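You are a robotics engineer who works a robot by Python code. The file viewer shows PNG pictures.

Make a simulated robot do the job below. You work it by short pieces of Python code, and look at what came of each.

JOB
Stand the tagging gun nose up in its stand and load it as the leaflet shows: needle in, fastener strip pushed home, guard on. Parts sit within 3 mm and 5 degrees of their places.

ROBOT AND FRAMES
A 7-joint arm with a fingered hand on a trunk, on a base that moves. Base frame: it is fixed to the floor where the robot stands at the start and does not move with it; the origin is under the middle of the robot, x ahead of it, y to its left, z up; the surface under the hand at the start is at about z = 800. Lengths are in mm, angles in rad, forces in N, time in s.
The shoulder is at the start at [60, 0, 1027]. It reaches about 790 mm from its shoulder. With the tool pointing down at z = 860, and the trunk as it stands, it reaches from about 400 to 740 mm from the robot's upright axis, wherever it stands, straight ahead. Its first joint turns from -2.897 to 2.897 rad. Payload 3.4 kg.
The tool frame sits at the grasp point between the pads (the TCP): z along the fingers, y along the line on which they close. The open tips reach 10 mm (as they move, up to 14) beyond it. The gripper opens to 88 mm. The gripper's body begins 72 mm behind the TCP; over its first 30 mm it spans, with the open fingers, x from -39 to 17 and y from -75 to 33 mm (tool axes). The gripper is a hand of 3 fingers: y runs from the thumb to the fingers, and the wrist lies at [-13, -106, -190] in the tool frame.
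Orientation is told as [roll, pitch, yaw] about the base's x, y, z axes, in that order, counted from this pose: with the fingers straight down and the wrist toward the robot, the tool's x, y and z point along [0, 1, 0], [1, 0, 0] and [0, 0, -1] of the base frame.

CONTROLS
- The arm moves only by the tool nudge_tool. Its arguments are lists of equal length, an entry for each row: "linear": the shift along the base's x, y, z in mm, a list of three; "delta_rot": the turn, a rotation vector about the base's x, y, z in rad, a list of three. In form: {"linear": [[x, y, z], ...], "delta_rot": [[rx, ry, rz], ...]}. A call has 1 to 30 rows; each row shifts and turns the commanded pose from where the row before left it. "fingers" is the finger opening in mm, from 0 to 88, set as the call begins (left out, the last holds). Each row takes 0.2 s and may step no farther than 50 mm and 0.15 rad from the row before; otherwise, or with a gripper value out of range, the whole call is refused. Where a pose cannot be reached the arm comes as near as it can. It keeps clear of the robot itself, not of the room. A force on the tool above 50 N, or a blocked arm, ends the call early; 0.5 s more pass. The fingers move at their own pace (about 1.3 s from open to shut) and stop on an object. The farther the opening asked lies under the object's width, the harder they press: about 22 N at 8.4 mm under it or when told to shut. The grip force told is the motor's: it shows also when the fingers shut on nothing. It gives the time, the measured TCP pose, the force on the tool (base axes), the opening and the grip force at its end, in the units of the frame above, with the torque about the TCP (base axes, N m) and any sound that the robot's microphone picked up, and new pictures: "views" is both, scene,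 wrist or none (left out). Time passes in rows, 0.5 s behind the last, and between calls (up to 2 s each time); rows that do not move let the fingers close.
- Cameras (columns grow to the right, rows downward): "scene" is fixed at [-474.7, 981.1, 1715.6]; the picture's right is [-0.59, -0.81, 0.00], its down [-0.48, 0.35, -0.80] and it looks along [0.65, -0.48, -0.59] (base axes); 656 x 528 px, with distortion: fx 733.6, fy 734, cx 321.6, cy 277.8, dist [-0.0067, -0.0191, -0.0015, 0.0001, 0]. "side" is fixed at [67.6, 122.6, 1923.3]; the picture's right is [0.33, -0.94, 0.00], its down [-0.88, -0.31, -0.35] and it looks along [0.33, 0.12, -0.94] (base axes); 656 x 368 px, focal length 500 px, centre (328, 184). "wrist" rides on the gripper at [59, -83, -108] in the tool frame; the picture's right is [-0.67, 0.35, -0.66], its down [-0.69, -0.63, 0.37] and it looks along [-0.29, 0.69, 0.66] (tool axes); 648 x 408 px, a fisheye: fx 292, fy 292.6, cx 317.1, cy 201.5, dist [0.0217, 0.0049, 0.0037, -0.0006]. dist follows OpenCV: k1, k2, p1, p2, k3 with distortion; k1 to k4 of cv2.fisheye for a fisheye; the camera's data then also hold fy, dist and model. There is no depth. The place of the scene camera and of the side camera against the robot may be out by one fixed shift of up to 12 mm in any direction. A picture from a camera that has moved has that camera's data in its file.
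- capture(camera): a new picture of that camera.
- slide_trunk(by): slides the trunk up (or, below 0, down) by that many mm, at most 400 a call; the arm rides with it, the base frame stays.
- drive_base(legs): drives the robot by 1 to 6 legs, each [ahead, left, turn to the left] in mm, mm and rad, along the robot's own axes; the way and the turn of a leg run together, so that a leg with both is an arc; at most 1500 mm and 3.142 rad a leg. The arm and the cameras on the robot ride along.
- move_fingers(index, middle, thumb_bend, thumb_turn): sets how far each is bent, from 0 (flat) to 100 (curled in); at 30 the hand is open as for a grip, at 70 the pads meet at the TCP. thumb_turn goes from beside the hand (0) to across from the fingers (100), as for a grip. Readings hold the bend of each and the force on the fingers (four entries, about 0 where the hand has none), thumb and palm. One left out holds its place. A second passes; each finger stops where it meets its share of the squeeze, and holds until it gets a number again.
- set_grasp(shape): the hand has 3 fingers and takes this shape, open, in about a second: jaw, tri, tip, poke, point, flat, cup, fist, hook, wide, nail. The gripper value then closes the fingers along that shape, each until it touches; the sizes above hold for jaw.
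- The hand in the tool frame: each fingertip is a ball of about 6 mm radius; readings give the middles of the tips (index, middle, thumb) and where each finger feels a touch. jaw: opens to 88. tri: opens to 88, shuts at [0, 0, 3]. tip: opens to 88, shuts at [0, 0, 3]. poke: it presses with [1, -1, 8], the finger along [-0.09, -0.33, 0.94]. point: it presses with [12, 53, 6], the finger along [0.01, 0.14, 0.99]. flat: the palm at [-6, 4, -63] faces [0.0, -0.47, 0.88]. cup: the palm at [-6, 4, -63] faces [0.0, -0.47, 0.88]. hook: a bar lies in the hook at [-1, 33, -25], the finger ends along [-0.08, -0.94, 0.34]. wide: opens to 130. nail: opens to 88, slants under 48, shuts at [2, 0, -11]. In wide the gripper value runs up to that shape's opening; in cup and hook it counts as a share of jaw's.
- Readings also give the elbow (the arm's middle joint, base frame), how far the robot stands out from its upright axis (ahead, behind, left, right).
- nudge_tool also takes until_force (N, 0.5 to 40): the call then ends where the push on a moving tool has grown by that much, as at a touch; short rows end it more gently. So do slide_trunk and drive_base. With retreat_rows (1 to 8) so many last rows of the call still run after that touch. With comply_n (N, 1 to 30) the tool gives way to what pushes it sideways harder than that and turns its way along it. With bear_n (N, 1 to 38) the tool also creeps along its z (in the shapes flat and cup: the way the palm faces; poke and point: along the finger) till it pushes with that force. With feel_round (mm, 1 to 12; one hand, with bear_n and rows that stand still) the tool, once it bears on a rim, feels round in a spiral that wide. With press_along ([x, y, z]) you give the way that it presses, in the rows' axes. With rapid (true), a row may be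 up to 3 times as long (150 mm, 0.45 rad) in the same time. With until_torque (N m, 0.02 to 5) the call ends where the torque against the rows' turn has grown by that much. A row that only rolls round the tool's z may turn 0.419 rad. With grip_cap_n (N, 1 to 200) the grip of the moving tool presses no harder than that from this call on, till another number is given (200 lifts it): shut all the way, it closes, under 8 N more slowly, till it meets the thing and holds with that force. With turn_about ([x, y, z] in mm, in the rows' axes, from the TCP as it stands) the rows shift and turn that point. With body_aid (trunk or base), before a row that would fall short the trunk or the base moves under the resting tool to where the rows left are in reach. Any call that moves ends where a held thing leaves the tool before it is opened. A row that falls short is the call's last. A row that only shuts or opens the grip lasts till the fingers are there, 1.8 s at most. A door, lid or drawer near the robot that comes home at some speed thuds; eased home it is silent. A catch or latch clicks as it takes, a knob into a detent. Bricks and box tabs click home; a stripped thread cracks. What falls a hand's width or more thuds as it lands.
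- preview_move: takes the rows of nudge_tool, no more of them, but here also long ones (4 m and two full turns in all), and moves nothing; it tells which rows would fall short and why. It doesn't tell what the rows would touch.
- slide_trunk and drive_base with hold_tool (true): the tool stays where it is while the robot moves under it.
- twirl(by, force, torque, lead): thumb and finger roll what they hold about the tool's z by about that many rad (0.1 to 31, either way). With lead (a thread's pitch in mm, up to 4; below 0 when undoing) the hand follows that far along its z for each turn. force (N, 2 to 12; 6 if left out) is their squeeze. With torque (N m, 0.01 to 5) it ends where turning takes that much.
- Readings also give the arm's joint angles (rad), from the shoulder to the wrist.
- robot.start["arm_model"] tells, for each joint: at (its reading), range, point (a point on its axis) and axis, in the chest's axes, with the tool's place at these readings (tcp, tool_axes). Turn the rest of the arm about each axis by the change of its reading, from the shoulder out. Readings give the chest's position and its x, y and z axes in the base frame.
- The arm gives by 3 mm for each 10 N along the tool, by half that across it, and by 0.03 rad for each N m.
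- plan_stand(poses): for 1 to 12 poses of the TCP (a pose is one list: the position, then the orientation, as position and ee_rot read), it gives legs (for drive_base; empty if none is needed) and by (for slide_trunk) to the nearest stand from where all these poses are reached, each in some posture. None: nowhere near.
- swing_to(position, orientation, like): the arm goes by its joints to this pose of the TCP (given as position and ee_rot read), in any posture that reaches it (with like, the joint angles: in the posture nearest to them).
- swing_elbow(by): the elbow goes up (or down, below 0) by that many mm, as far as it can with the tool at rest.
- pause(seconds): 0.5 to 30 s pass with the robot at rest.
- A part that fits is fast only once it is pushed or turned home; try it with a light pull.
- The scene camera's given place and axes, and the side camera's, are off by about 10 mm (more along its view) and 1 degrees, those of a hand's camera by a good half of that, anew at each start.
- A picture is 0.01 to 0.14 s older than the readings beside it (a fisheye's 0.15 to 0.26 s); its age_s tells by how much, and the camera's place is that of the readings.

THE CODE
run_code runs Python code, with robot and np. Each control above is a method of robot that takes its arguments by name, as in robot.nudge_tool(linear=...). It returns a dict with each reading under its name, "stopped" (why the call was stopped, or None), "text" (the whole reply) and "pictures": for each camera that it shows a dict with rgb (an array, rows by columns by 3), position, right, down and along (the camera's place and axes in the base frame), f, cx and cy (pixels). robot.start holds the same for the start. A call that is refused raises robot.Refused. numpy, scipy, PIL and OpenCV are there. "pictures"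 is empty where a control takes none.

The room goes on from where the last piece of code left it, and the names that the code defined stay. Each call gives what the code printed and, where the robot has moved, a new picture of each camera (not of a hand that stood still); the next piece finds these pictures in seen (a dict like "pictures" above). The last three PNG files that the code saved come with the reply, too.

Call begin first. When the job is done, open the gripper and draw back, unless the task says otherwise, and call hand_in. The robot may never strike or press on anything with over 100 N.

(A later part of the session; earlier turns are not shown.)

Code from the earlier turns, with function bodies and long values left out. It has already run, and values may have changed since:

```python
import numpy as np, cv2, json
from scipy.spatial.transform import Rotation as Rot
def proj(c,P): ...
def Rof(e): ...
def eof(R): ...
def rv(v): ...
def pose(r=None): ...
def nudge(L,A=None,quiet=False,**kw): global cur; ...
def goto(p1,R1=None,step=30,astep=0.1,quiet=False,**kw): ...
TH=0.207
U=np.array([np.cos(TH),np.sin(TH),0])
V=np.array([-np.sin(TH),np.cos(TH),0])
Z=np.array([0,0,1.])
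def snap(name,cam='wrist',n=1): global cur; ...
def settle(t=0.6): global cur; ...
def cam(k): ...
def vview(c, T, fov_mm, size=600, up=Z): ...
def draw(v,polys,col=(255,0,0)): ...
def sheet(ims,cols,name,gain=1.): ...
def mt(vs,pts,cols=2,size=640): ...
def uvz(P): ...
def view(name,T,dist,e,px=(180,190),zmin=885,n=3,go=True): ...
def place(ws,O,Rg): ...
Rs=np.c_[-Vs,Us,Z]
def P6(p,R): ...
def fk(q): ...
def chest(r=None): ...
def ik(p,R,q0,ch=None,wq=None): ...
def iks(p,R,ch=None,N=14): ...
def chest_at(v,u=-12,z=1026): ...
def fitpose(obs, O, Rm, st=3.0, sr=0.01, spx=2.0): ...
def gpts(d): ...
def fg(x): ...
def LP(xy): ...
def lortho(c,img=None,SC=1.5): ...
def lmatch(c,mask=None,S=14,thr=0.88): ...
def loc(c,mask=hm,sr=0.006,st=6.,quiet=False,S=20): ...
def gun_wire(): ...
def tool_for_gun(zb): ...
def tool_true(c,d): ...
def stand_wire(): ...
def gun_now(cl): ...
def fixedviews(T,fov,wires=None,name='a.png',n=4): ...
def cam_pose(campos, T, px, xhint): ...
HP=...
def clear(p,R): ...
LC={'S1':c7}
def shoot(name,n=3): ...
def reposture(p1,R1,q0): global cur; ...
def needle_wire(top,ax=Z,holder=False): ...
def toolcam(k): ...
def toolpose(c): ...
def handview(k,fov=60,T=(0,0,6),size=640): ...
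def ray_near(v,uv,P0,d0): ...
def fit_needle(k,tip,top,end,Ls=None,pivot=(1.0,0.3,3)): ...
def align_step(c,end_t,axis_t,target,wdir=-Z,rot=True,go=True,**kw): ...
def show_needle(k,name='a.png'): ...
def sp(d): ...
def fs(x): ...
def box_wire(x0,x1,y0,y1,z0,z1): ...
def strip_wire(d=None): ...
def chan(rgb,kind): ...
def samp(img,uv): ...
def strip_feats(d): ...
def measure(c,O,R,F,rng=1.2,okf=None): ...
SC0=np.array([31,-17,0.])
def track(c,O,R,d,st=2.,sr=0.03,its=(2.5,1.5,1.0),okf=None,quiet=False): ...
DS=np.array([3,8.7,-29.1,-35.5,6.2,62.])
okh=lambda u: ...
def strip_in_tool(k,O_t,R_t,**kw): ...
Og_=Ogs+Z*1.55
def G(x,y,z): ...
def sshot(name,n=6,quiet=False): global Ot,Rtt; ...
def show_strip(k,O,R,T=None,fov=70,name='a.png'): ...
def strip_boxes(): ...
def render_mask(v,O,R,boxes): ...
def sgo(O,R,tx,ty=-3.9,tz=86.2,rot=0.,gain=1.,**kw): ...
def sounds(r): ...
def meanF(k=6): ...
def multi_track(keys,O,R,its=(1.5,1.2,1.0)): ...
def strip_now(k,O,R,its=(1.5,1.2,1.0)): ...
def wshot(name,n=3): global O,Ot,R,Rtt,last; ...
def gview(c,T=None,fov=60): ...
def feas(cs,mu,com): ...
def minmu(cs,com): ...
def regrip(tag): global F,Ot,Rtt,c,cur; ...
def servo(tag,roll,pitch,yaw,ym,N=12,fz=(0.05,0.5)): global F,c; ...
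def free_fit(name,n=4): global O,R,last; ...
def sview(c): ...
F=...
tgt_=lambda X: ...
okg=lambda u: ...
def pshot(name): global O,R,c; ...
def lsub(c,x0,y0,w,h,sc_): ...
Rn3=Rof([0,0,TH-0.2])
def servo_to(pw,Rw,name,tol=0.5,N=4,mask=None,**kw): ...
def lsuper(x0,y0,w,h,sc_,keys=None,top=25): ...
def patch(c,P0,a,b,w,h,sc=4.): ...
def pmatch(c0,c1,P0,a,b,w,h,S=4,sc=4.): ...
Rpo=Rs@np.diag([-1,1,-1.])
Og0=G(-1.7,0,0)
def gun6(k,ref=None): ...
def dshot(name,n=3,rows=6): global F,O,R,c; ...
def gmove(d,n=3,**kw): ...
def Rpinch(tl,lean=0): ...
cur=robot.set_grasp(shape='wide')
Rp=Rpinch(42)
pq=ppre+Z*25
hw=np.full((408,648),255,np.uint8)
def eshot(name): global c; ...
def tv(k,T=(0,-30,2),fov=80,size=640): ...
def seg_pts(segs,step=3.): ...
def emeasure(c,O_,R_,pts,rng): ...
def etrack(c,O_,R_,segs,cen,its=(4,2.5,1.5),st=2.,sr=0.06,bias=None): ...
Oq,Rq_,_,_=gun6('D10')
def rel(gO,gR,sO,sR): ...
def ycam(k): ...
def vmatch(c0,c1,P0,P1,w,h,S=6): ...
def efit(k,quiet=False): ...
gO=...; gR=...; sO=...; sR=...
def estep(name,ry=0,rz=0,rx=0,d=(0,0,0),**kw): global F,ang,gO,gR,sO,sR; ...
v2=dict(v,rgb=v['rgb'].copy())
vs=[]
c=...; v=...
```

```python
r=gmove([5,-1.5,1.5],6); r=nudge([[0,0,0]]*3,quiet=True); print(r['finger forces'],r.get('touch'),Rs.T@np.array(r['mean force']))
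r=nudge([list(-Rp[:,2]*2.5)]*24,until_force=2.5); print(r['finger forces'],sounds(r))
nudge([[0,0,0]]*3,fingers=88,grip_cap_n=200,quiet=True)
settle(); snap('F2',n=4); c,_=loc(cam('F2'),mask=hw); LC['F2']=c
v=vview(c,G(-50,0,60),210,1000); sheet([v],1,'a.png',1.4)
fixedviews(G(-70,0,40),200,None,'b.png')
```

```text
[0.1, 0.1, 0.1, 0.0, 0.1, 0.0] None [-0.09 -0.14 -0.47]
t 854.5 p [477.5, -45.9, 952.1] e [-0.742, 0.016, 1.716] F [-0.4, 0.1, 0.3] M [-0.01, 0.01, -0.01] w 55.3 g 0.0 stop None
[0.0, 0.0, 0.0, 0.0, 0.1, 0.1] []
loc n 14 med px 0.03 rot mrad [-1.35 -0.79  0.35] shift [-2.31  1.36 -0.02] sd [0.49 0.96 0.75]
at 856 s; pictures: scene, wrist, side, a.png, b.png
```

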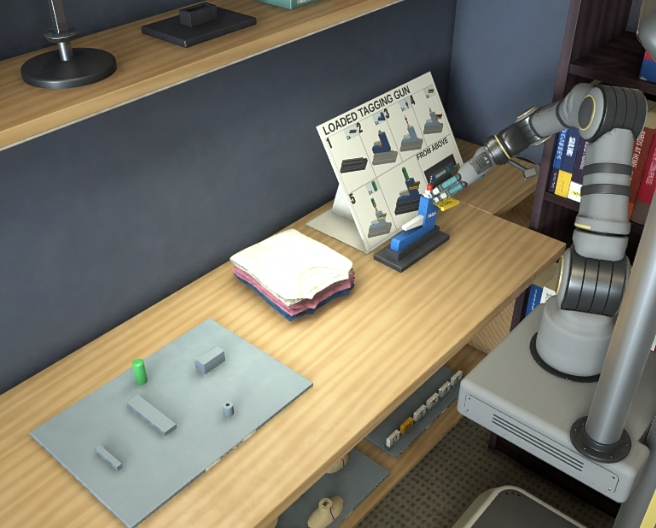

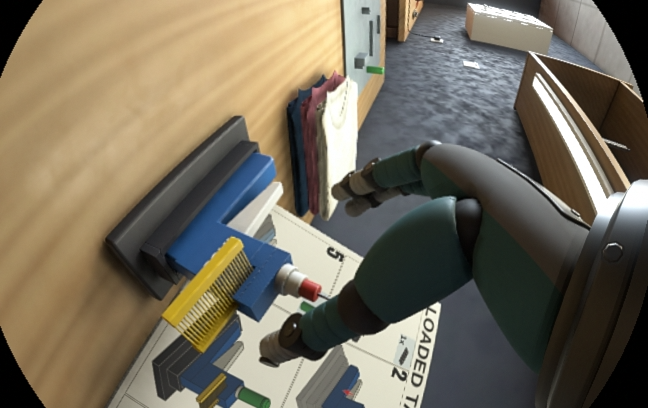

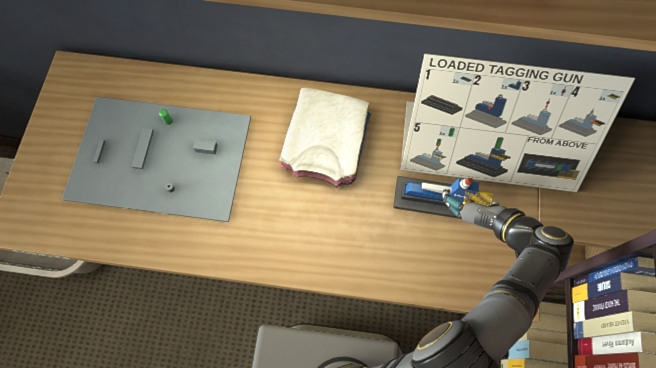

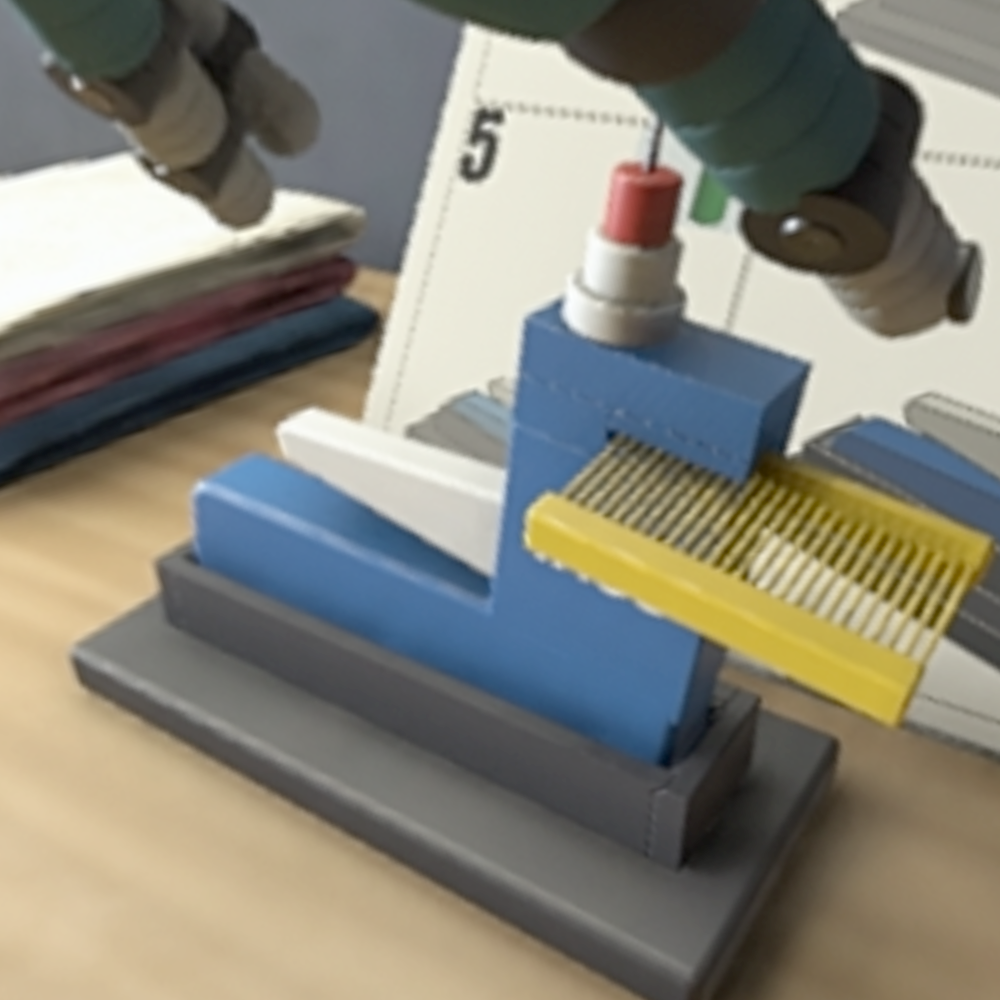

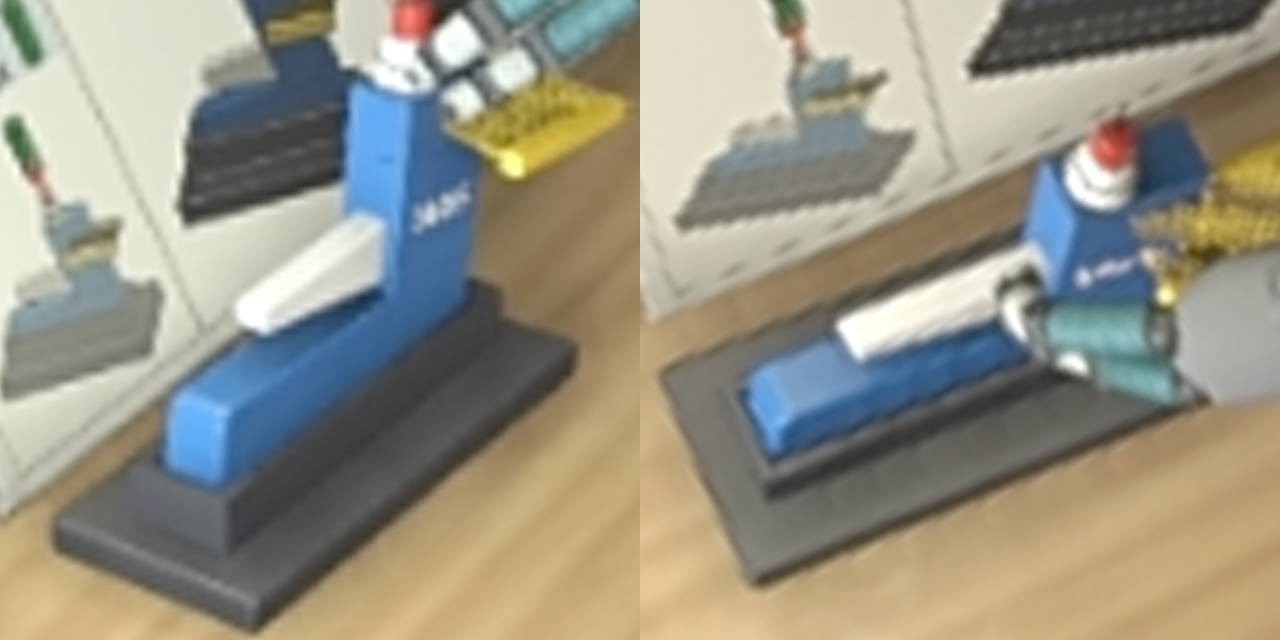

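```python
r=goto(pq,Rp,step=15,quiet=True)
p0,Ra=pose(); w_=Rot.from_matrix(Rn3@Ra.T).as_rotvec(); p1=G(0,-10,215)
for f_ in (0.33,0.66,1.0):
    r=goto(p0+(p1-p0)*f_,rv(w_*f_)@Ra,step=20,astep=0.07,quiet=True); pt,Rt=pose()
    print(f_,r['stopped'],r['joint angles'],'elbow',uvz(np.array(r['elbow'])),r['stands out'])
    if r['stopped']: raise Exception('stop')
cur=robot.set_grasp(shape='tri'); nudge([[0,0,0]]*3,fingers=40,quiet=True)
goto(G(5,0,190),Rof([0,0,TH+0.15]),step=20); c1=shoot('F3',4)
goto(G(-22,0,172),Rn3,step=15); c3=shoot('F4',4)
vs=[vview(LC[k],G(-22,0,125),70,640) for k in ('F3','F4')]
sheet(vs,2,'a.png',1.1)
```

```text
0.33 None [1.066, 0.264, 0.295, 1.726, 0.953, 1.052, -2.351] elbow [ 107.18  -12.19 1267.7 ] [519.0, 257.0, 278.0, 338.0]
0.66 None [0.92, 0.187, 0.243, 1.759, 0.815, 0.749, -1.618] elbow [ 107.02    3.58 1274.2 ] [549.0, 257.0, 278.0, 298.0]
1.0 None [0.656, 0.237, 0.086, 1.609, 0.305, 0.712, -0.545] elbow [ 125.52   12.37 1269.4 ] [563.0, 257.0, 278.0, 281.0]
t 868.5 p [525.3, -59.8, 1002.7] e [0.002, 0.001, 0.359] F [0.5, 0.1, 0.4] M [-0.02, -0.02, -0.04] w 40.1 g 0.1 stop None
loc n 55 med px 0.04 rot mrad [ 1.96 -1.17  2.96] shift [-0.9   0.47 -0.03] sd [0.18 0.14 0.23]
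t 870.3 p [523.5, -32.8, 984.8] e [0.002, -0.006, 0.006] F [0.5, -0.4, -0.5] M [0.0, -0.01, -0.01] w 40.1 g 0.0 stop None
loc n 53 med px 0.03 rot mrad [-0.45 -1.26  1.95] shift [-0.12  0.93  0.15] sd [0.12 0.24 0.17]
at 871 s; pictures: scene, wrist, side, a.png
```

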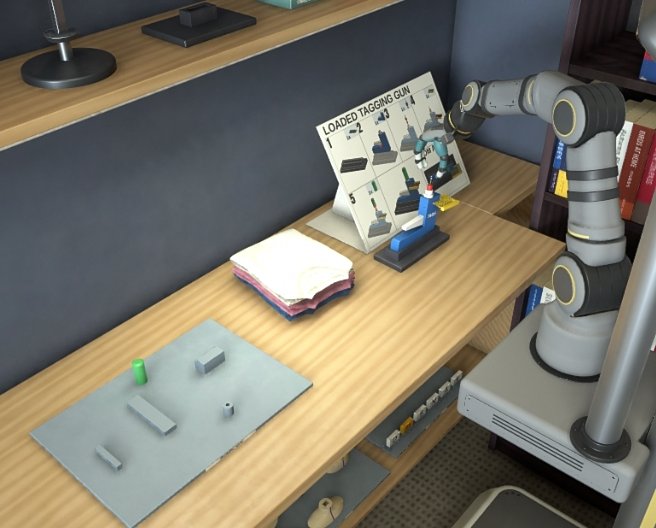

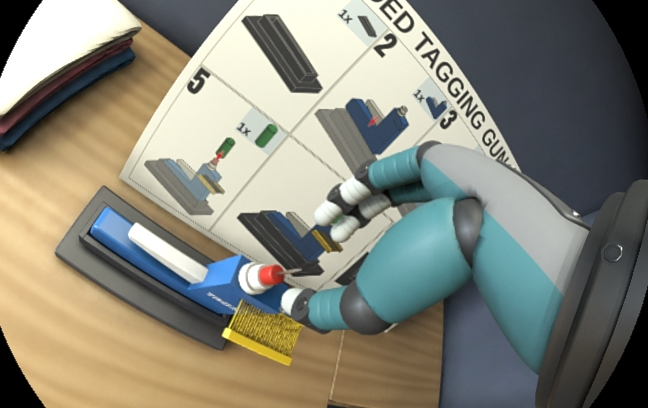

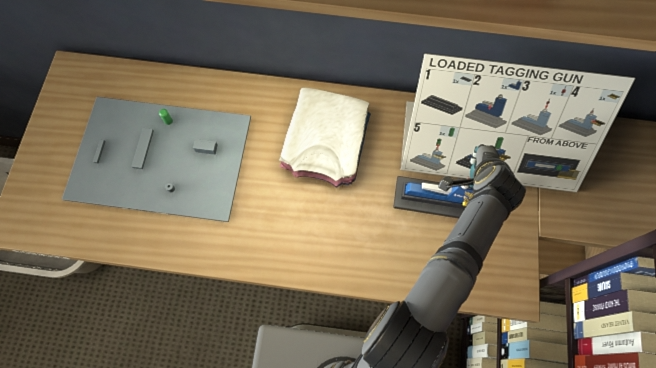

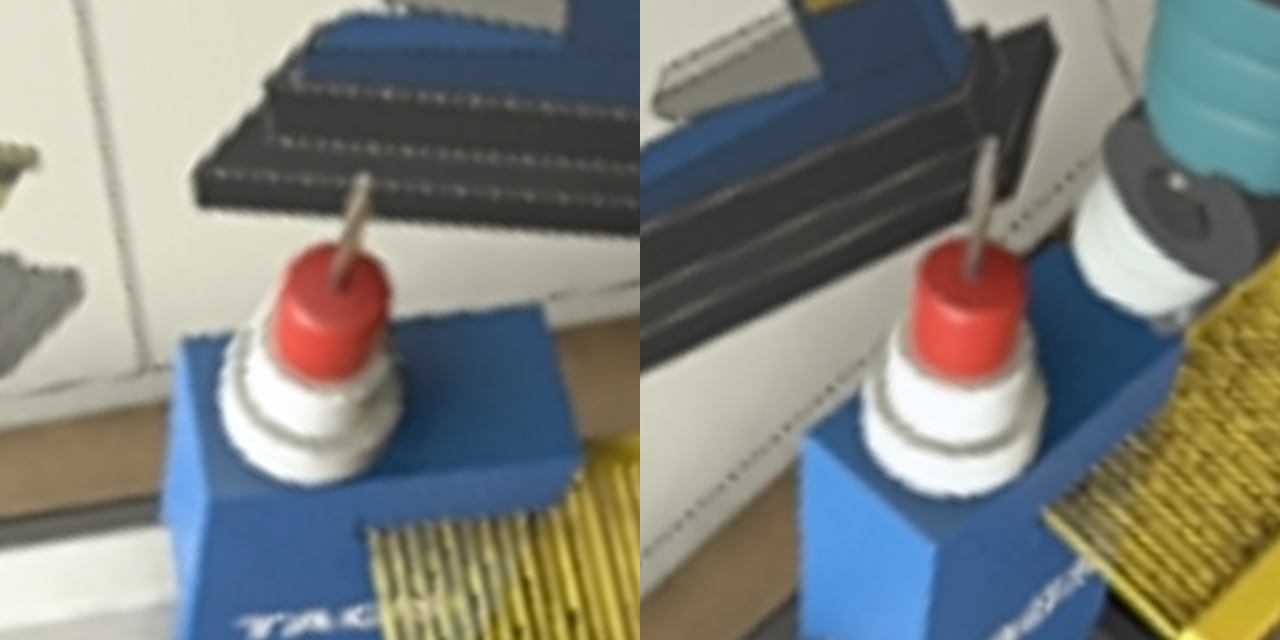

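```python
tipw,e1=mt(vs,[(365,172),(991,136)]); topw,e2=mt(vs,[(336,288),(972,277)])
cw,e3=mt(vs,[(210,497),(936,543)]); cw2,e4=mt(vs,[(582,460),(1186,338)])
for nm,q_,e_ in (('tip',tipw,e1),('hubtop',topw,e2),('cornerL',cw,e3),('cornerR',cw2,e4)): print(nm,np.round(Rs.T@(q_-Og_),1),e_)
axn=(tipw-topw)/np.linalg.norm(tipw-topw); print('axis',Rs.T@axn, 'top edge slope deg',np.degrees(np.arctan2((Rs.T@(cw-cw2))[2],46)))
tl=np.radians(6.0); Rtl=rv(Rs[:,1]*tl); axn=Rtl@Z
Rgr=Rtl@Rof([0,0,TH-0.03]); offt=Rgr@np.array([0.6,0.6,0])
pgr=topw-axn*(129.2-115.3)+axn*3-offt
servo_to(pgr+axn*38,Rgr,'F5',N=2,until_force=2.5)
servo_to(pgr+axn*10,Rgr,'F5',N=2,until_force=2.5)
servo_to(pgr,Rgr,'F5',N=3,tol=0.7,until_force=2.5)
c=shoot('F5',3); print(cur['finger forces'])
sheet([vview(c,topw-axn*12,70,640)],1,'a.png',1.1)
```

```text
tip [-17.6   0.2 152.1] [1.22, 1.21]
hubtop [-20.3  -0.1 131.5] [0.31, 0.31]
cornerL [-36.7 -10.5 106.5] [0.39, 0.4]
cornerR [  8.1 -10.6 100. ] [0.19, 0.18]
axis [0.13 0.01 0.99] top edge slope deg 8.043286519546683
 err [  6.09  -1.92 -14.46] [0.16 6.04 9.59]
 err [-0.31  0.31 -0.02] [0.07 0.09 0.3 ]
 err [ -3.2    0.3  -27.86] [0.07 0.09 0.31]
 err [0.92 0.66 0.93] [ 0.06  0.09 -0.17]
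 err [-0.78  0.2  -9.84] [ 0.06  0.1  -0.18]
 err [-0.93 -1.4  -1.02] [-0.29 -0.26  0.29]
 err [0.49 0.45 0.4 ] [ 0.05  0.09 -0.21]
loc n 50 med px 0.02 rot mrad [ 1.55 -3.08  2.04] shift [-0.08 -1.18 -1.31] sd [0.08 0.14 0.17]
[0.0, 0.1, 0.1, 0.0, 0.1, 0.1]
at 883 s; pictures: scene, wrist, side, a.png
```

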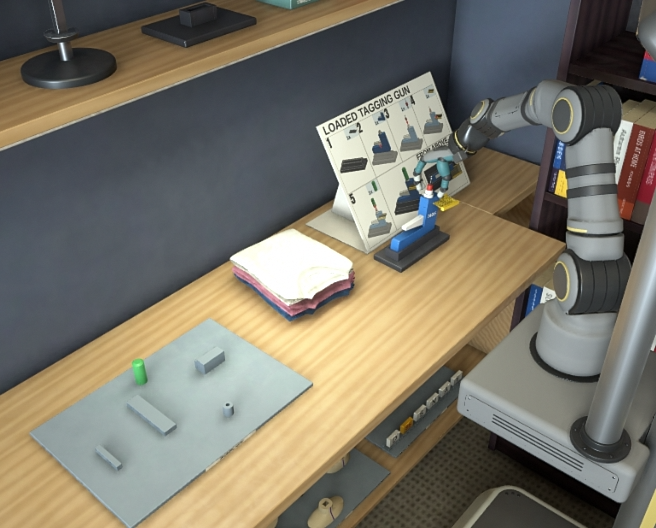

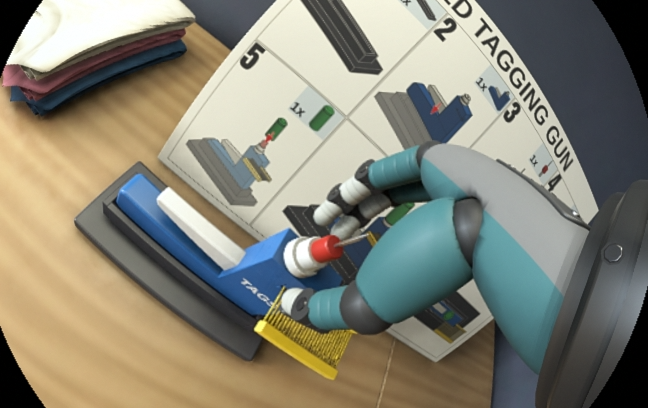

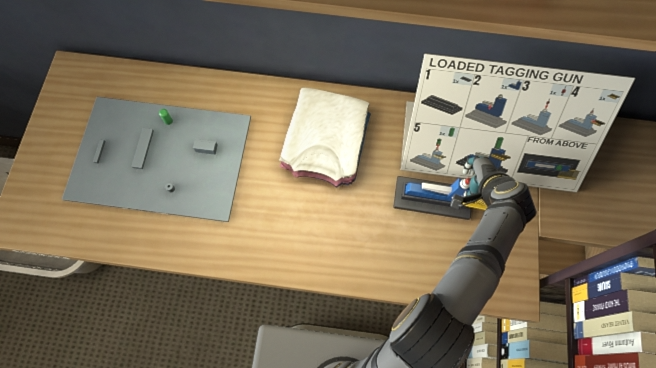

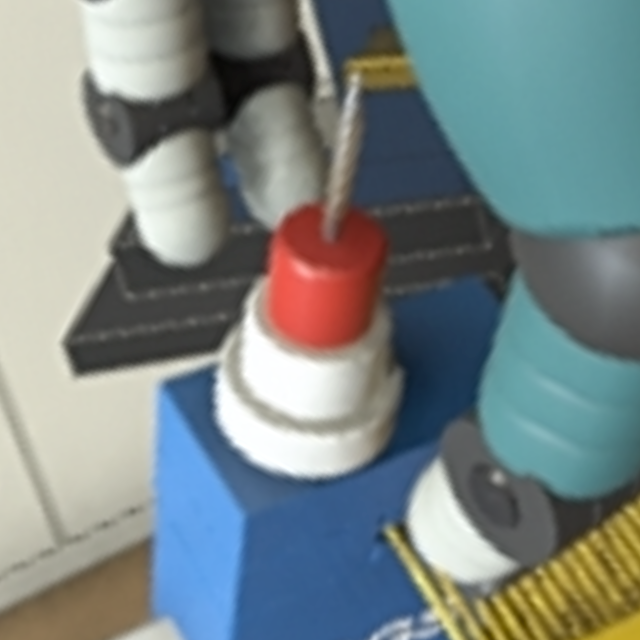

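```python
nudge([[0,0,0]]*4,fingers=24,quiet=True)
r=nudge([[0,0,0]]*8,fingers=0,grip_cap_n=8); print(r['finger forces'],r.get('touch'),Rs.T@np.array(r['mean force']))
vs=[]
def hstep(dx,dz,dth,name):
    N=8; r=nudge([Rs@np.array([dx,0,dz])/N]*N,[Rs[:,1]*np.radians(dth)/N]*N,quiet=True,until_force=4); st=r['stopped']; s1=sounds(r)
    r=nudge([[0,0,0]]*5,quiet=True); c=shoot(name,2); pt,Rt=toolpose(c)
    print(name,'tool',np.round(Rs.T@(pt-Og_),1),'F',np.round(Rs.T@np.array(r['mean force']),1),r['finger forces'],s1,sounds(r),st)
    v=vview(c,G(-60,0,60),200,640); draw(v,place(gun_wire(),Og0,Rs),(0,255,0)); vs.append(v); return st
st=hstep(-2.6,3.6,-2.0,'F6')
if not st: st=hstep(-3.4,-1.2,-1.6,'F7')
sheet(vs,2,'a.png',1.2)
```

```text
t 886.8 p [521.5, -35.6, 933.8] e [0.101, 0.002, 0.178] F [-0.1, -0.8, 0.2] M [-0.03, 0.0, -0.05] w 8.2 g 6.0 stop None
[4.3, 4.7, 0.0, 0.0, 5.9, 0.0] [[4.8, 7.6, 3.9], [-4.2, 7.9, 9.9], [0.2, -7.1, 3.5]] [0.61 0.26 0.22]
loc n 50 med px 0.02 rot mrad [ 0.08 -1.77  2.84] shift [-0.53  0.43 -0.98] sd [0.08 0.14 0.18]
F6 tool [-22.6  -1.2 124.9] F [-0.2  0.6 -1. ] [4.0, 3.9, 0.1, 0.1, 7.1, 0.0] [] [] None
loc n 50 med px 0.03 rot mrad [ 0.92 -1.23  1.01] shift [-0.67 -0.51  0.7 ] sd [0.08 0.13 0.17]
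F7 tool [-25.9  -1.3 124.5] F [-0.1  0.  -0.8] [5.5, 4.9, 0.1, 0.0, 7.2, 0.0] [] [] None
at 894 s; pictures: scene, wrist, side, a.png
```

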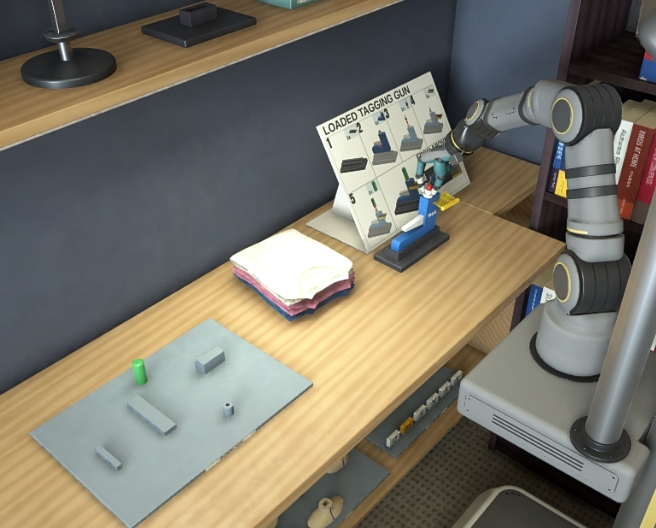

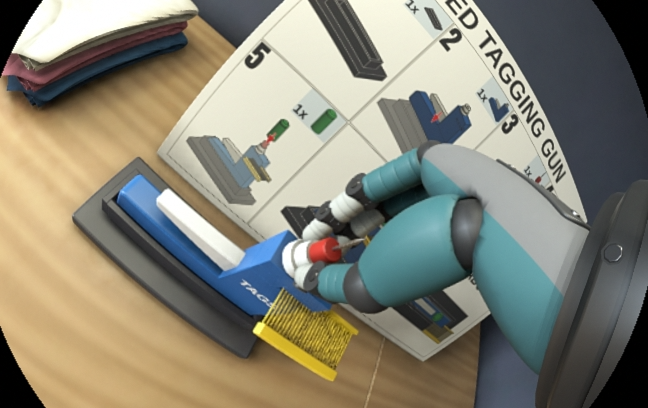

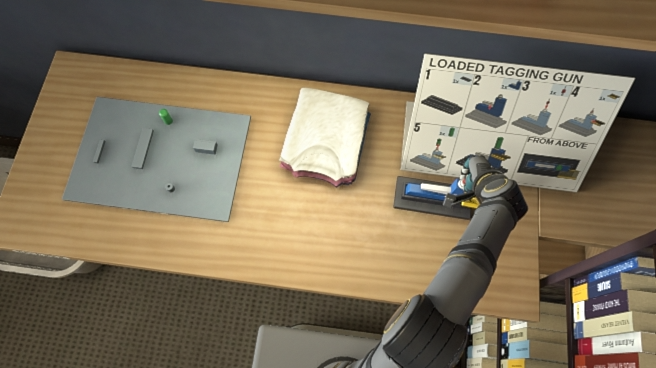

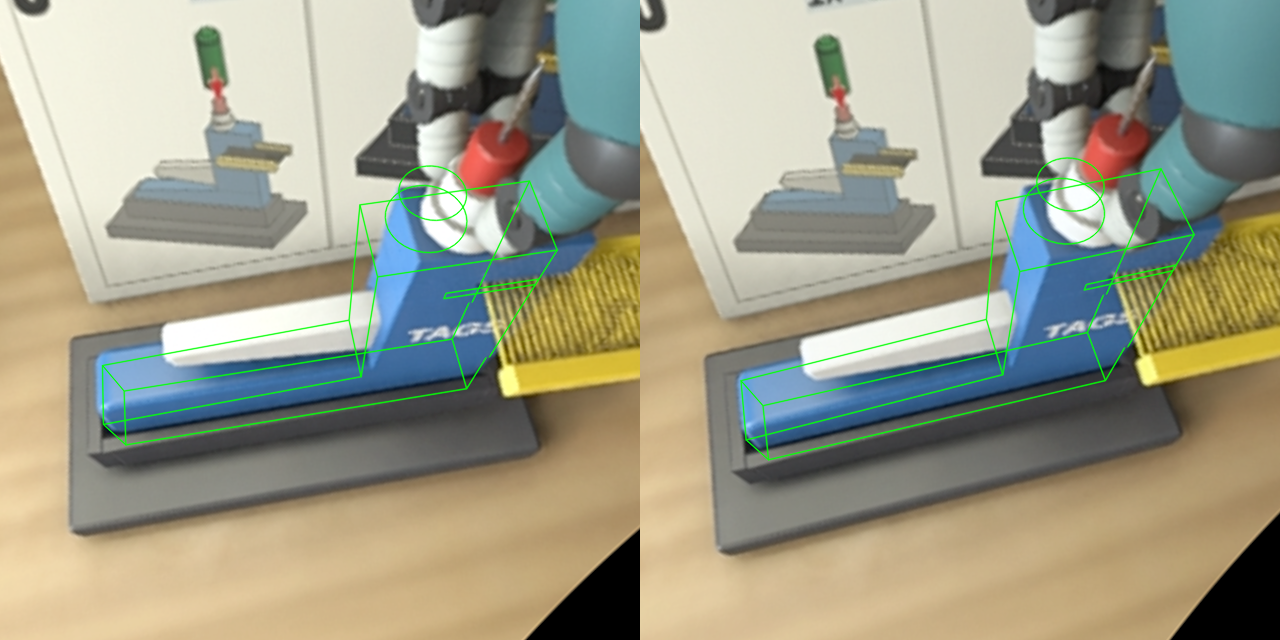

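```python
vs=[]
st=hstep(-3.4,-2.2,-1.8,'F8')
if not st: st=hstep(-3.0,-2.2,-1.6,'F9')
if not st: st=hstep(0,-3,0,'F10')
sheet(vs,2,'a.png',1.2)
```

```text
loc n 50 med px 0.02 rot mrad [ 1.4  -1.03  1.84] shift [-0.21 -0.19  0.73] sd [0.07 0.13 0.18]
F8 tool [-29.3  -0.7 121. ] F [ 0.1  0.2 -1. ] [5.0, 4.9, 0.0, 0.0, 7.5, 0.1] [] [] None
loc n 50 med px 0.02 rot mrad [ 0.78 -0.29  2.28] shift [-0.38  0.22  0.17] sd [0.07 0.13 0.17]
F9 tool [-33.1  -1.5 119.1] F [ 0.2  0.6 -1. ] [4.9, 5.5, 0.0, 0.1, 7.8, 0.0] [] [] None
t 903.5 p [518.9, -22.5, 932.7] e [-0.017, 0.003, 0.173] F [0.2, -1.5, 1.6] M [-0.03, -0.04, 0.01] w 9.1 g 7.6 stop stopped in row 8: the force on the tool changed by as much as was asked; the commanded pose now lies on the row's line, as far along as the tool got
loc n 50 med px 0.03 rot mrad [-0.62 -3.12  3.03] shift [-0.59  0.23 -1.08] sd [0.07 0.13 0.18]
F10 tool [-33.1  -1.6 118.5] F [0.9 0.7 1.3] [5.8, 5.9, 0.0, 0.1, 7.8, 0.0] [] [] stopped in row 8: the force on the tool changed by as much as was asked; the commanded pose now lies on the row's line, as far along as the tool got
at 905 s; pictures: scene, wrist, side, a.png
```

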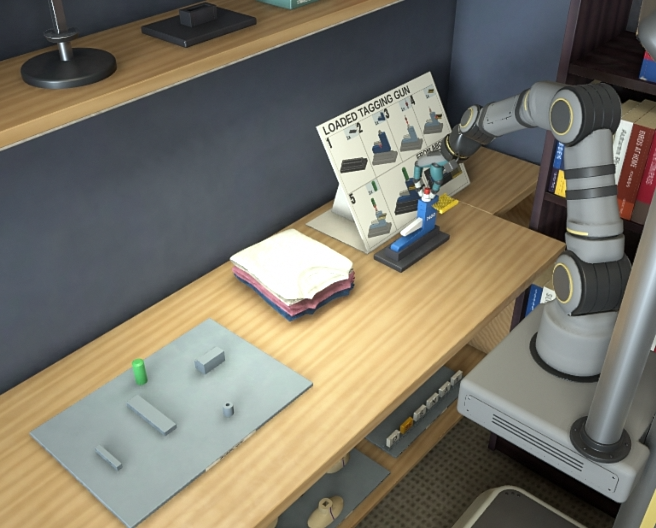

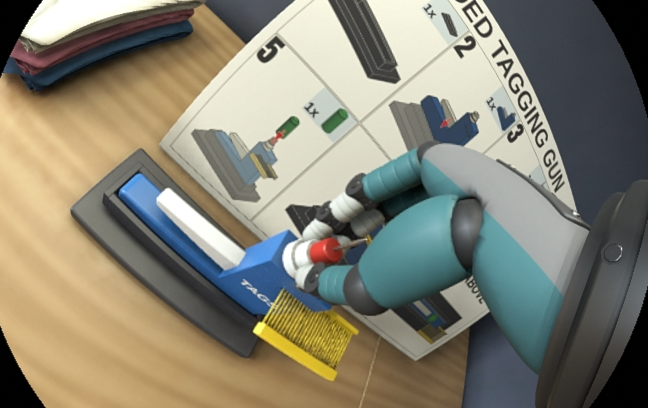

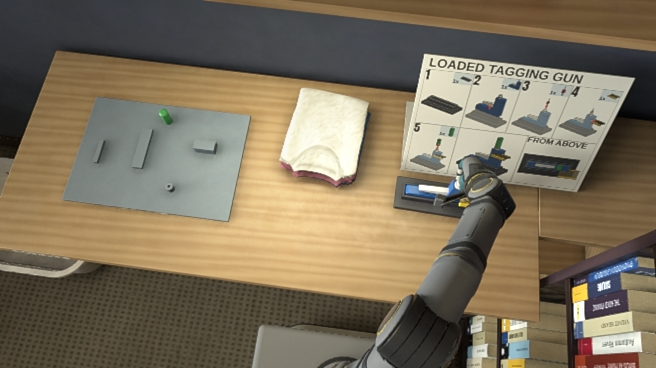

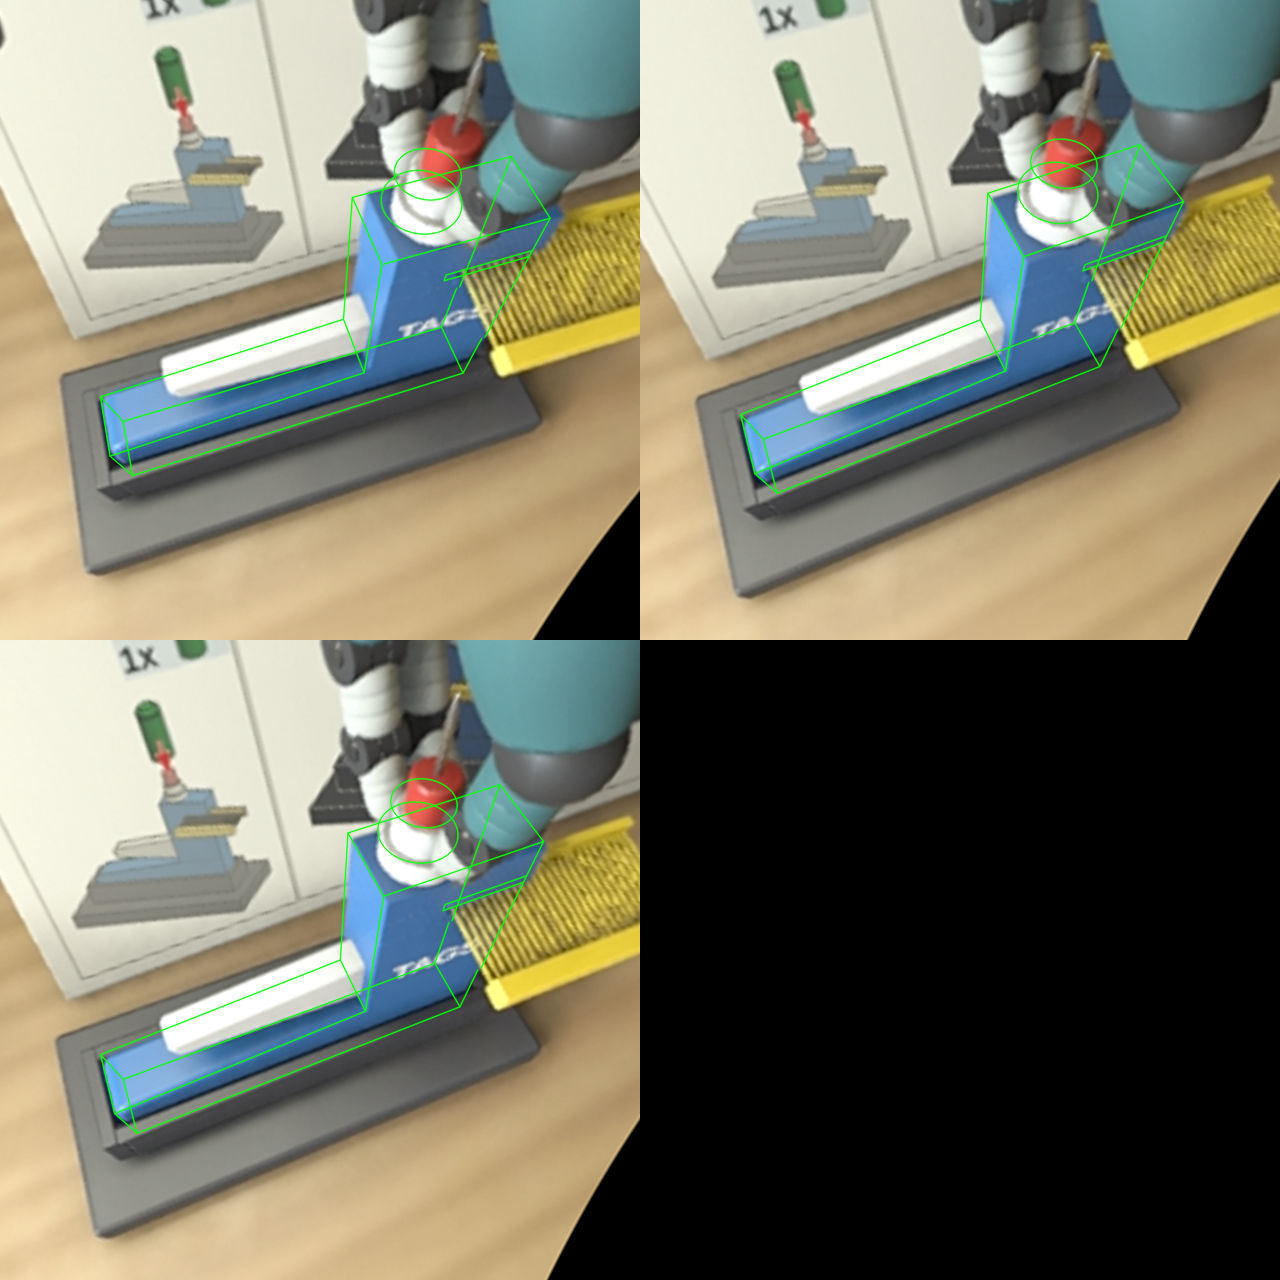

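```python
nudge([[0,0,0]]*6,fingers=40,quiet=True)
goto(pose()[0]+Z*55,step=8,quiet=True)
goto(G(62,-10,175),Rpo,step=20,quiet=True)
goto(G(60,-8,100),Rpo,step=15,quiet=True,until_force=3); settle()
dshot('F11')
sheet([sview(c),draw(vview(c,G(-50,0,70),200,640),place(gun_wire(),Og0,Rs),(0,255,0))],2,'b.png',1.2)
import io,contextlib
def oldfit(k):
    Oq,Rq_,x,npt=gun6(k); c=LC[k]
    with contextlib.redirect_stdout(io.StringIO()):
        F_=[f for f in strip_feats(DS) if not (f[0][1]>-2 and f[0][0]<33) and f[4]=='edge'][::2]; best=None
        for a in (-3,0,2.5,5,7.4):
          for b in (-2,0,2):
            for y in (-2,0,2):
                R_=Rq_@rv(np.radians([a,b,y])); O_=Oq+Rq_@np.array([-25.2,-3.6,86.4])+Rq_@np.array([12,0,0])-R_@np.array([12,0,0])
                j,uv,nn=measure(c,O_,R_,F_,1.2,okg)
                if best is None or len(j)>best[0]: best=(len(j),O_,R_)
        O,R=strip_now(k,best[1],best[2],its=(2,1.5,1.2,1.0))
    print(k,npt,'gun',np.round(x[:2],1),np.round(np.degrees(x[3:]),1),'lead',np.round(Rq_.T@(O-Oq),1),'cen',np.round(Rq_.T@(O+R@SC0-Oq),1),'rot',np.round(np.degrees(Rot.from_matrix(Rq_.T@R).as_rotvec()),1))
for k in ['U10_2','U11_0','U11_1','U12','U13','U14','W7_1','W7_3','W7_5','W10_3','W10_5','W10_7','W10_9','W10_11','W10_13','W10_15','W11_3','W11_6','B3_0','B3_1','B3_2']:
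    try: oldfit(k)
    except Exception as e: print(k,'fail',e)
```

```text
F11 F [-0.   0.1 -0.3] gun [-0.4  0.2] [-0.3  0.  -0.4] 7 | lead [-24.5  -3.6  87. ] cen [  6.6 -20.2  84.5] rot [7.5 0.5 0.5] | tip [61.  -6.6 97.1] []
U10_2 5 gun [ 1.3 -0.1] [ 0.3 -0.2 -0.2] lead [-25.1  -2.   84.6] cen [  5.9 -19.1  84.8] rot [-1.3  0.5 -0.1]
U11_0 5 gun [ 1.5 -0. ] [ 1.1 -0.4 -0.2] lead [-25.   -1.7  84.2] cen [  6.  -18.8  84.2] rot [-1.3  0.7 -0.1]
U11_1 5 gun [ 1.4 -0. ] [ 0.8 -0.7 -0.3] lead [-24.9  -1.7  84.3] cen [  5.9 -19.2  84.4] rot [-0.6  0.2 -0.8]
U12 5 gun [ 1.4 -0. ] [ 0.8 -0.5 -0.1] lead [-24.9  -1.9  84.5] cen [  5.9 -19.3  84.4] rot [-0.9  0.6 -0.7]
U13 5 gun [1.2 0. ] [ 0.7 -0.3 -0. ] lead [-24.9  -1.8  84.3] cen [  5.7 -19.6  84.3] rot [-0.6  0.4 -1.4]
U14 5 gun [ 1.1 -0. ] [ 0.7 -0.2  0. ] lead [-24.6  -1.8  84.4] cen [  6.2 -19.   82.8] rot [ 7.  -0.9 -0.6]
W7_1 5 gun [1.5 0. ] [ 0.6 -1.   0. ] lead [-24.7  -1.4  85.2] cen [  6.1 -18.7  83.8] rot [ 0.3  2.6 -0.6]
W7_3 5 gun [1.5 0. ] [ 0.8 -0.8 -0.1] lead [-24.7  -1.2  85.5] cen [  6.  -18.7  83.7] rot [ 0.1  3.2 -0.8]
W7_5 5 gun [1.1 0. ] [ 0.6 -0.4 -0.1] lead [-24.7  -1.4  85.6] cen [  6.  -18.8  83.7] rot [ 0.1  3.4 -0.7]
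W10_3 5 gun [ 1.1 -0. ] [ 1.5 -0.3 -0. ] lead [-24.9  -3.   85.9] cen [  6.3 -19.5  84.6] rot [-1.3  3.   1. ]
W10_5 5 gun [ 1.4 -0. ] [ 0.9 -1.2 -0. ] lead [-24.7  -1.9  84.9] cen [  6.1 -19.2  83.4] rot [-0.1  2.7 -0.7]
W10_7 5 gun [1.3 0.1] [ 1.2 -1.3 -0.1] lead [-24.6  -1.9  84.4] cen [  6.1 -19.3  83.3] rot [-1.2  2.7 -0.7]
W10_9 5 gun [1.3 0.2] [ 1.4 -1.5  0. ] lead [-24.6  -1.1  84.7] cen [  5.8 -19.   83. ] rot [-0.6  3.5 -1.7]
W10_11 4 gun [ 1.7 -0.3] [ 0.9 -1.6  0.2] lead [-24.9  -1.9  86.2] cen [  5.4 -19.8  83.7] rot [ 0.7  4.2 -1.9]
W10_13 3 gun [-0.  -1.2] [-0.2 -0.8  0.5] lead [-24.9  -3.2  87.5] cen [  5.3 -21.5  85.4] rot [ 1.4  3.  -2.4]
W10_15 3 gun [-1.4 -1.6] [0.3 0.6 0.7] lead [-25.5  -3.5  88.4] cen [  4.4 -22.4  87.1] rot [ 1.5  1.5 -3.5]
W11_3 5 gun [0.2 0.2] [ 1.2 -0.8 -0.1] lead [-24.6  -1.3  85.3] cen [  5.6 -19.7  83.8] rot [-0.   2.8 -2.6]
W11_6 5 gun [0.1 0.2] [ 1.3 -0.4 -0. ] lead [-24.6  -1.4  85.4] cen [  5.7 -19.5  83.8] rot [ 0.5  2.8 -2.2]
B3_0 7 gun [-0.   0.4] [ 1.1 -0.  -0.4] lead [-25.2  -3.2  86.5] cen [  5.8 -20.   84.7] rot [ 6.4 -0.3  0.1]
B3_1 7 gun [-0.   0.1] [ 0.4 -0.  -0.1] lead [-25.3  -3.1  86.3] cen [  5.8 -19.9  84.3] rot [6.4 0.3 0.2]
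B3_2 7 gun [0.3 0.1] [ 0.4 -0.9 -0.2] lead [-25.2  -2.4  86.2] cen [  5.7 -19.7  85.1] rot [ 0.2  2.  -0.4]
at 916 s; pictures: scene, wrist, side, b.png
```

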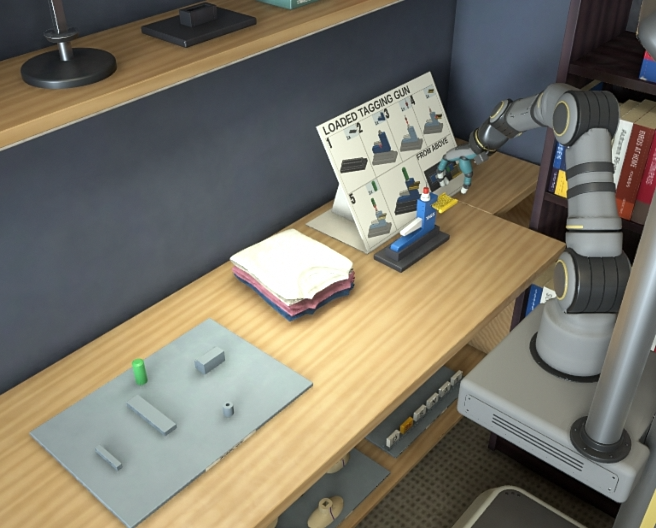

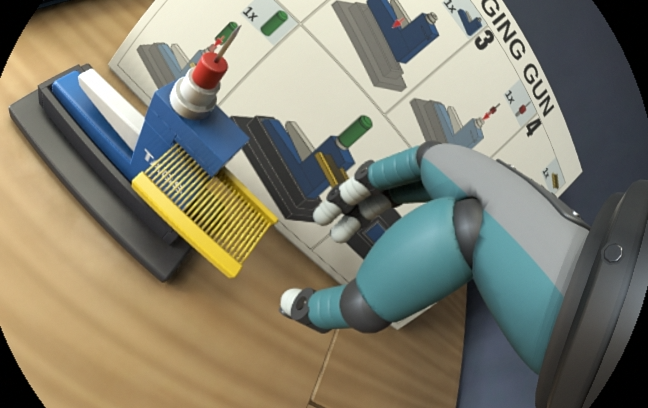

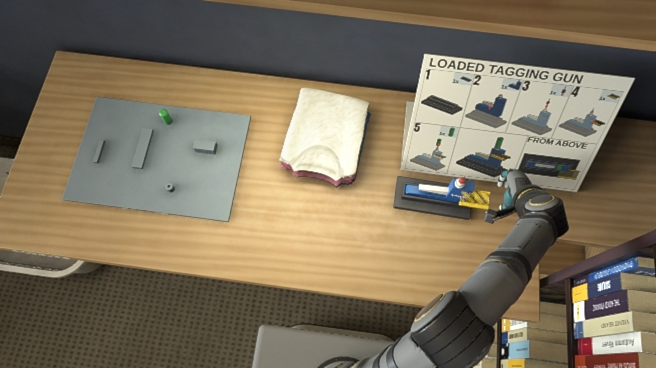

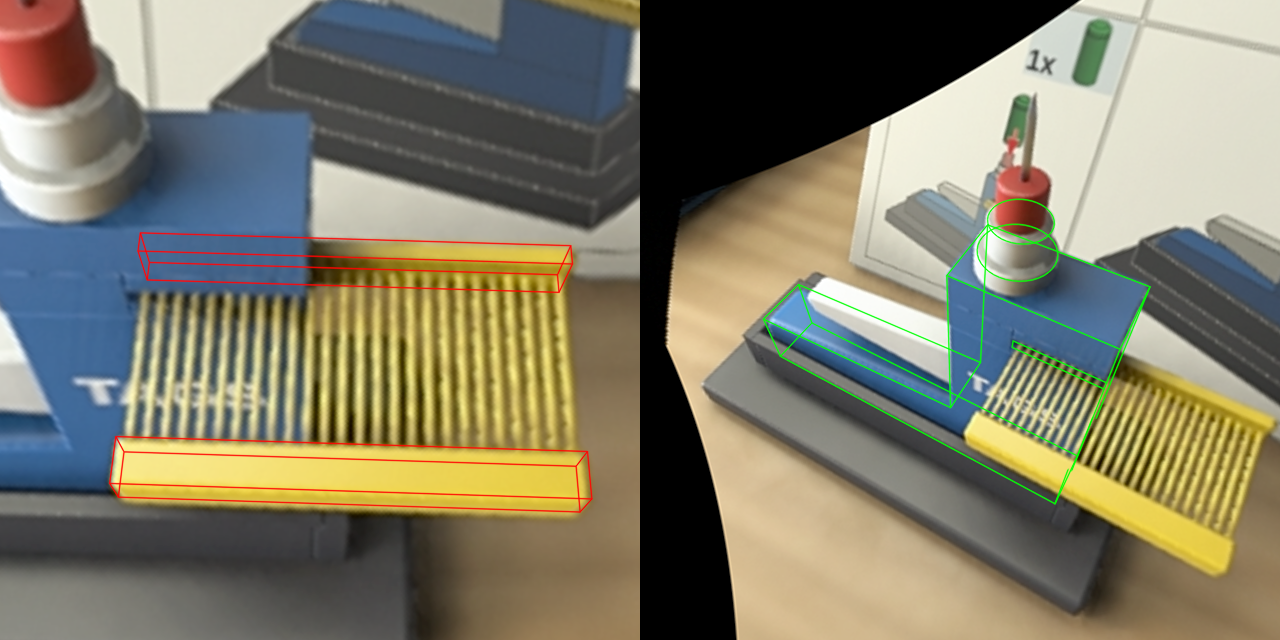

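```python
print(np.array(HP).shape)
Tl=LP([375,245])[0]; nl=np.cross(LP([0,1])[0]-LP([0,0])[0],LP([1,0])[0]-LP([0,0])[0]); nl*=np.sign(-nl@U)
print(uvz(Tl),uvz(nl),Rs.T@(Tl-Og_))
for k in ('L1','L2'):
    cc=cam(k); print(k,np.linalg.norm(cc['position']-Tl),proj(cc,Tl))
```

```text
(10, 3)
[ 596.92 -387.21  855.58] [-0.87 -0.    0.5 ] [222.73 100.    43.03]
L1 314.44661723601365 [[296.29 418.56]]
L2 264.6017287877743 [[197.43 264.01]]
at 916 s; pictures: none, as the robot has not moved
```

```python
print(HP)
n=nl
best=[]
q_now=np.array(cur['joint angles'])
for dist in (130,150,170):
  for az in (0,15,30,45):
    for el in (20,35,50):
      dv=-U*np.cos(np.radians(el))*np.cos(np.radians(az))+V*np.cos(np.radians(el))*np.sin(np.radians(az))+Z*np.sin(np.radians(el))
      cp_=Tl+dv*dist
      for px in ((120,200),(170,290),(200,100),(190,200)):
        for roll in (-40,-20,0,20,40):
          xh=rv(Z*np.radians(roll))@V
          p_,R_=cam_pose(cp_,Tl,px,xh); P=p_+HP@R_.T
          Gq=(P-Og_)@Rs; dg=np.linalg.norm(np.maximum(0,np.maximum([-136,-45,0]-Gq,Gq-[40,11,150])),axis=1).min()
          dl=((P-LP([0,0]))@nl).min(); wr=uvz(P[-1]); 
          Q=np.array([uvz(x) for x in P]); db=np.hypot(np.maximum(0,Q[:,0]-370),np.maximum(0,Q[:,1]+378)).min()
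          if dg>35 and dl>30 and P[:,2].min()>860 and db>95:
              best.append((np.sqrt(dv@nl)*1000/dist,dist,az,el,px,roll,p_,R_,dg,dl,db))
best.sort(key=lambda t:-t[0])
for b in best[:8]:
    q,e,el=ik(b[6],b[7],q_now); print(round(b[0],2),b[1:6],np.round(b[8:]),np.round(eof(b[7]),2),uvz(b[6]),'q',np.round(q,2),round(e,1),'elbow',uvz(el),'wrist',uvz(b[6]+b[7]@HP[-1]))
```

```text
[[   5.   56.    8.]
 [  -9.   56.    8.]
 [   0.  -57.    8.]
 [   5.   62.  -20.]
 [  -9.   62.  -20.]
 [   0.  -57.  -20.]
 [   0.   40.  -70.]
 [   0.  -60.  -60.]
 [  59.  -83. -108.]
 [ -13. -106. -190.]]
6.83 (130, 45, 35, (120, 200), -40) [105.  43. 102.] [-0.19 -0.62 -0.6 ] [ 550.72 -454.58  901.49] q [ 0.81  1.05  0.08  1.07  0.69 -0.34 -0.83] 0.0 elbow [ 221.05 -108.13 1125.95] wrist [ 431.5  -297.13  993.69]
6.83 (130, 45, 35, (120, 200), -20) [108.  31. 104.] [-0.4  -0.6  -0.36] [ 565.25 -452.88  914.44] q [ 0.81  1.06  0.08  1.02  0.56 -0.29 -0.91] 0.0 elbow [ 222.6  -108.23 1123.11] wrist [ 438.19 -299.33 1002.66]
6.64 (130, 45, 20, (120, 200), -20) [ 88.  59. 110.] [-0.34 -0.88 -0.45] [ 547.84 -443.99  911.69] q [ 0.85  1.05  0.14  1.25  0.23 -0.73 -0.5 ] 0.0 elbow [ 215.13 -113.75 1126.08] wrist [ 412.89 -276.64  947.57]
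6.64 (130, 45, 20, (120, 200), 0) [ 86.  50. 112.] [-0.58 -0.84 -0.21] [ 558.1  -439.53  922.93] q [ 0.86  1.04  0.16  1.24  0.15 -0.72 -0.62] 0.0 elbow [ 214.24 -113.45 1128.04] wrist [ 417.35 -276.37  955.68]
6.64 (130, 45, 20, (200, 100), 20) [ 75.  33. 125.] [-0.75 -0.42 -0.25] [ 542.33 -445.77  897.73] q [ 0.55  1.06 -0.27  1.08  1.06 -0.33 -1.39] 0.0 elbow [ 254.31  -69.23 1122.91] wrist [ 454.04 -269.46  990.6 ]
5.92 (150, 45, 35, (120, 200), -40) [ 98.  59. 105.] [-0.19 -0.62 -0.6 ] [ 539.14 -443.    912.97] q [ 0.83  0.95  0.11  1.21  0.64 -0.38 -0.79] 0.0 elbow [ 210.66 -103.44 1148.51] wrist [ 419.91 -285.55 1005.16]
5.92 (150, 45, 35, (120, 200), -20) [ 98.  46. 107.] [-0.4  -0.6  -0.36] [ 553.66 -441.3   925.91] q [ 0.83  0.96  0.12  1.16  0.51 -0.33 -0.88] 0.0 elbow [ 211.76 -103.84 1146.51] wrist [ 426.6  -287.75 1014.13]
5.92 (150, 45, 35, (200, 100), -20) [ 98.  45. 108.] [-0.36 -0.22 -0.55] [ 518.93 -435.49  880.98] q [ 0.43  1.14 -0.7   0.93  0.37  0.34 -0.09] 0.0 elbow [ 268.04  -56.25 1109.05] wrist [ 451.69 -298.18 1036.32]
at 916 s; pictures: none, as the robot has not moved
```

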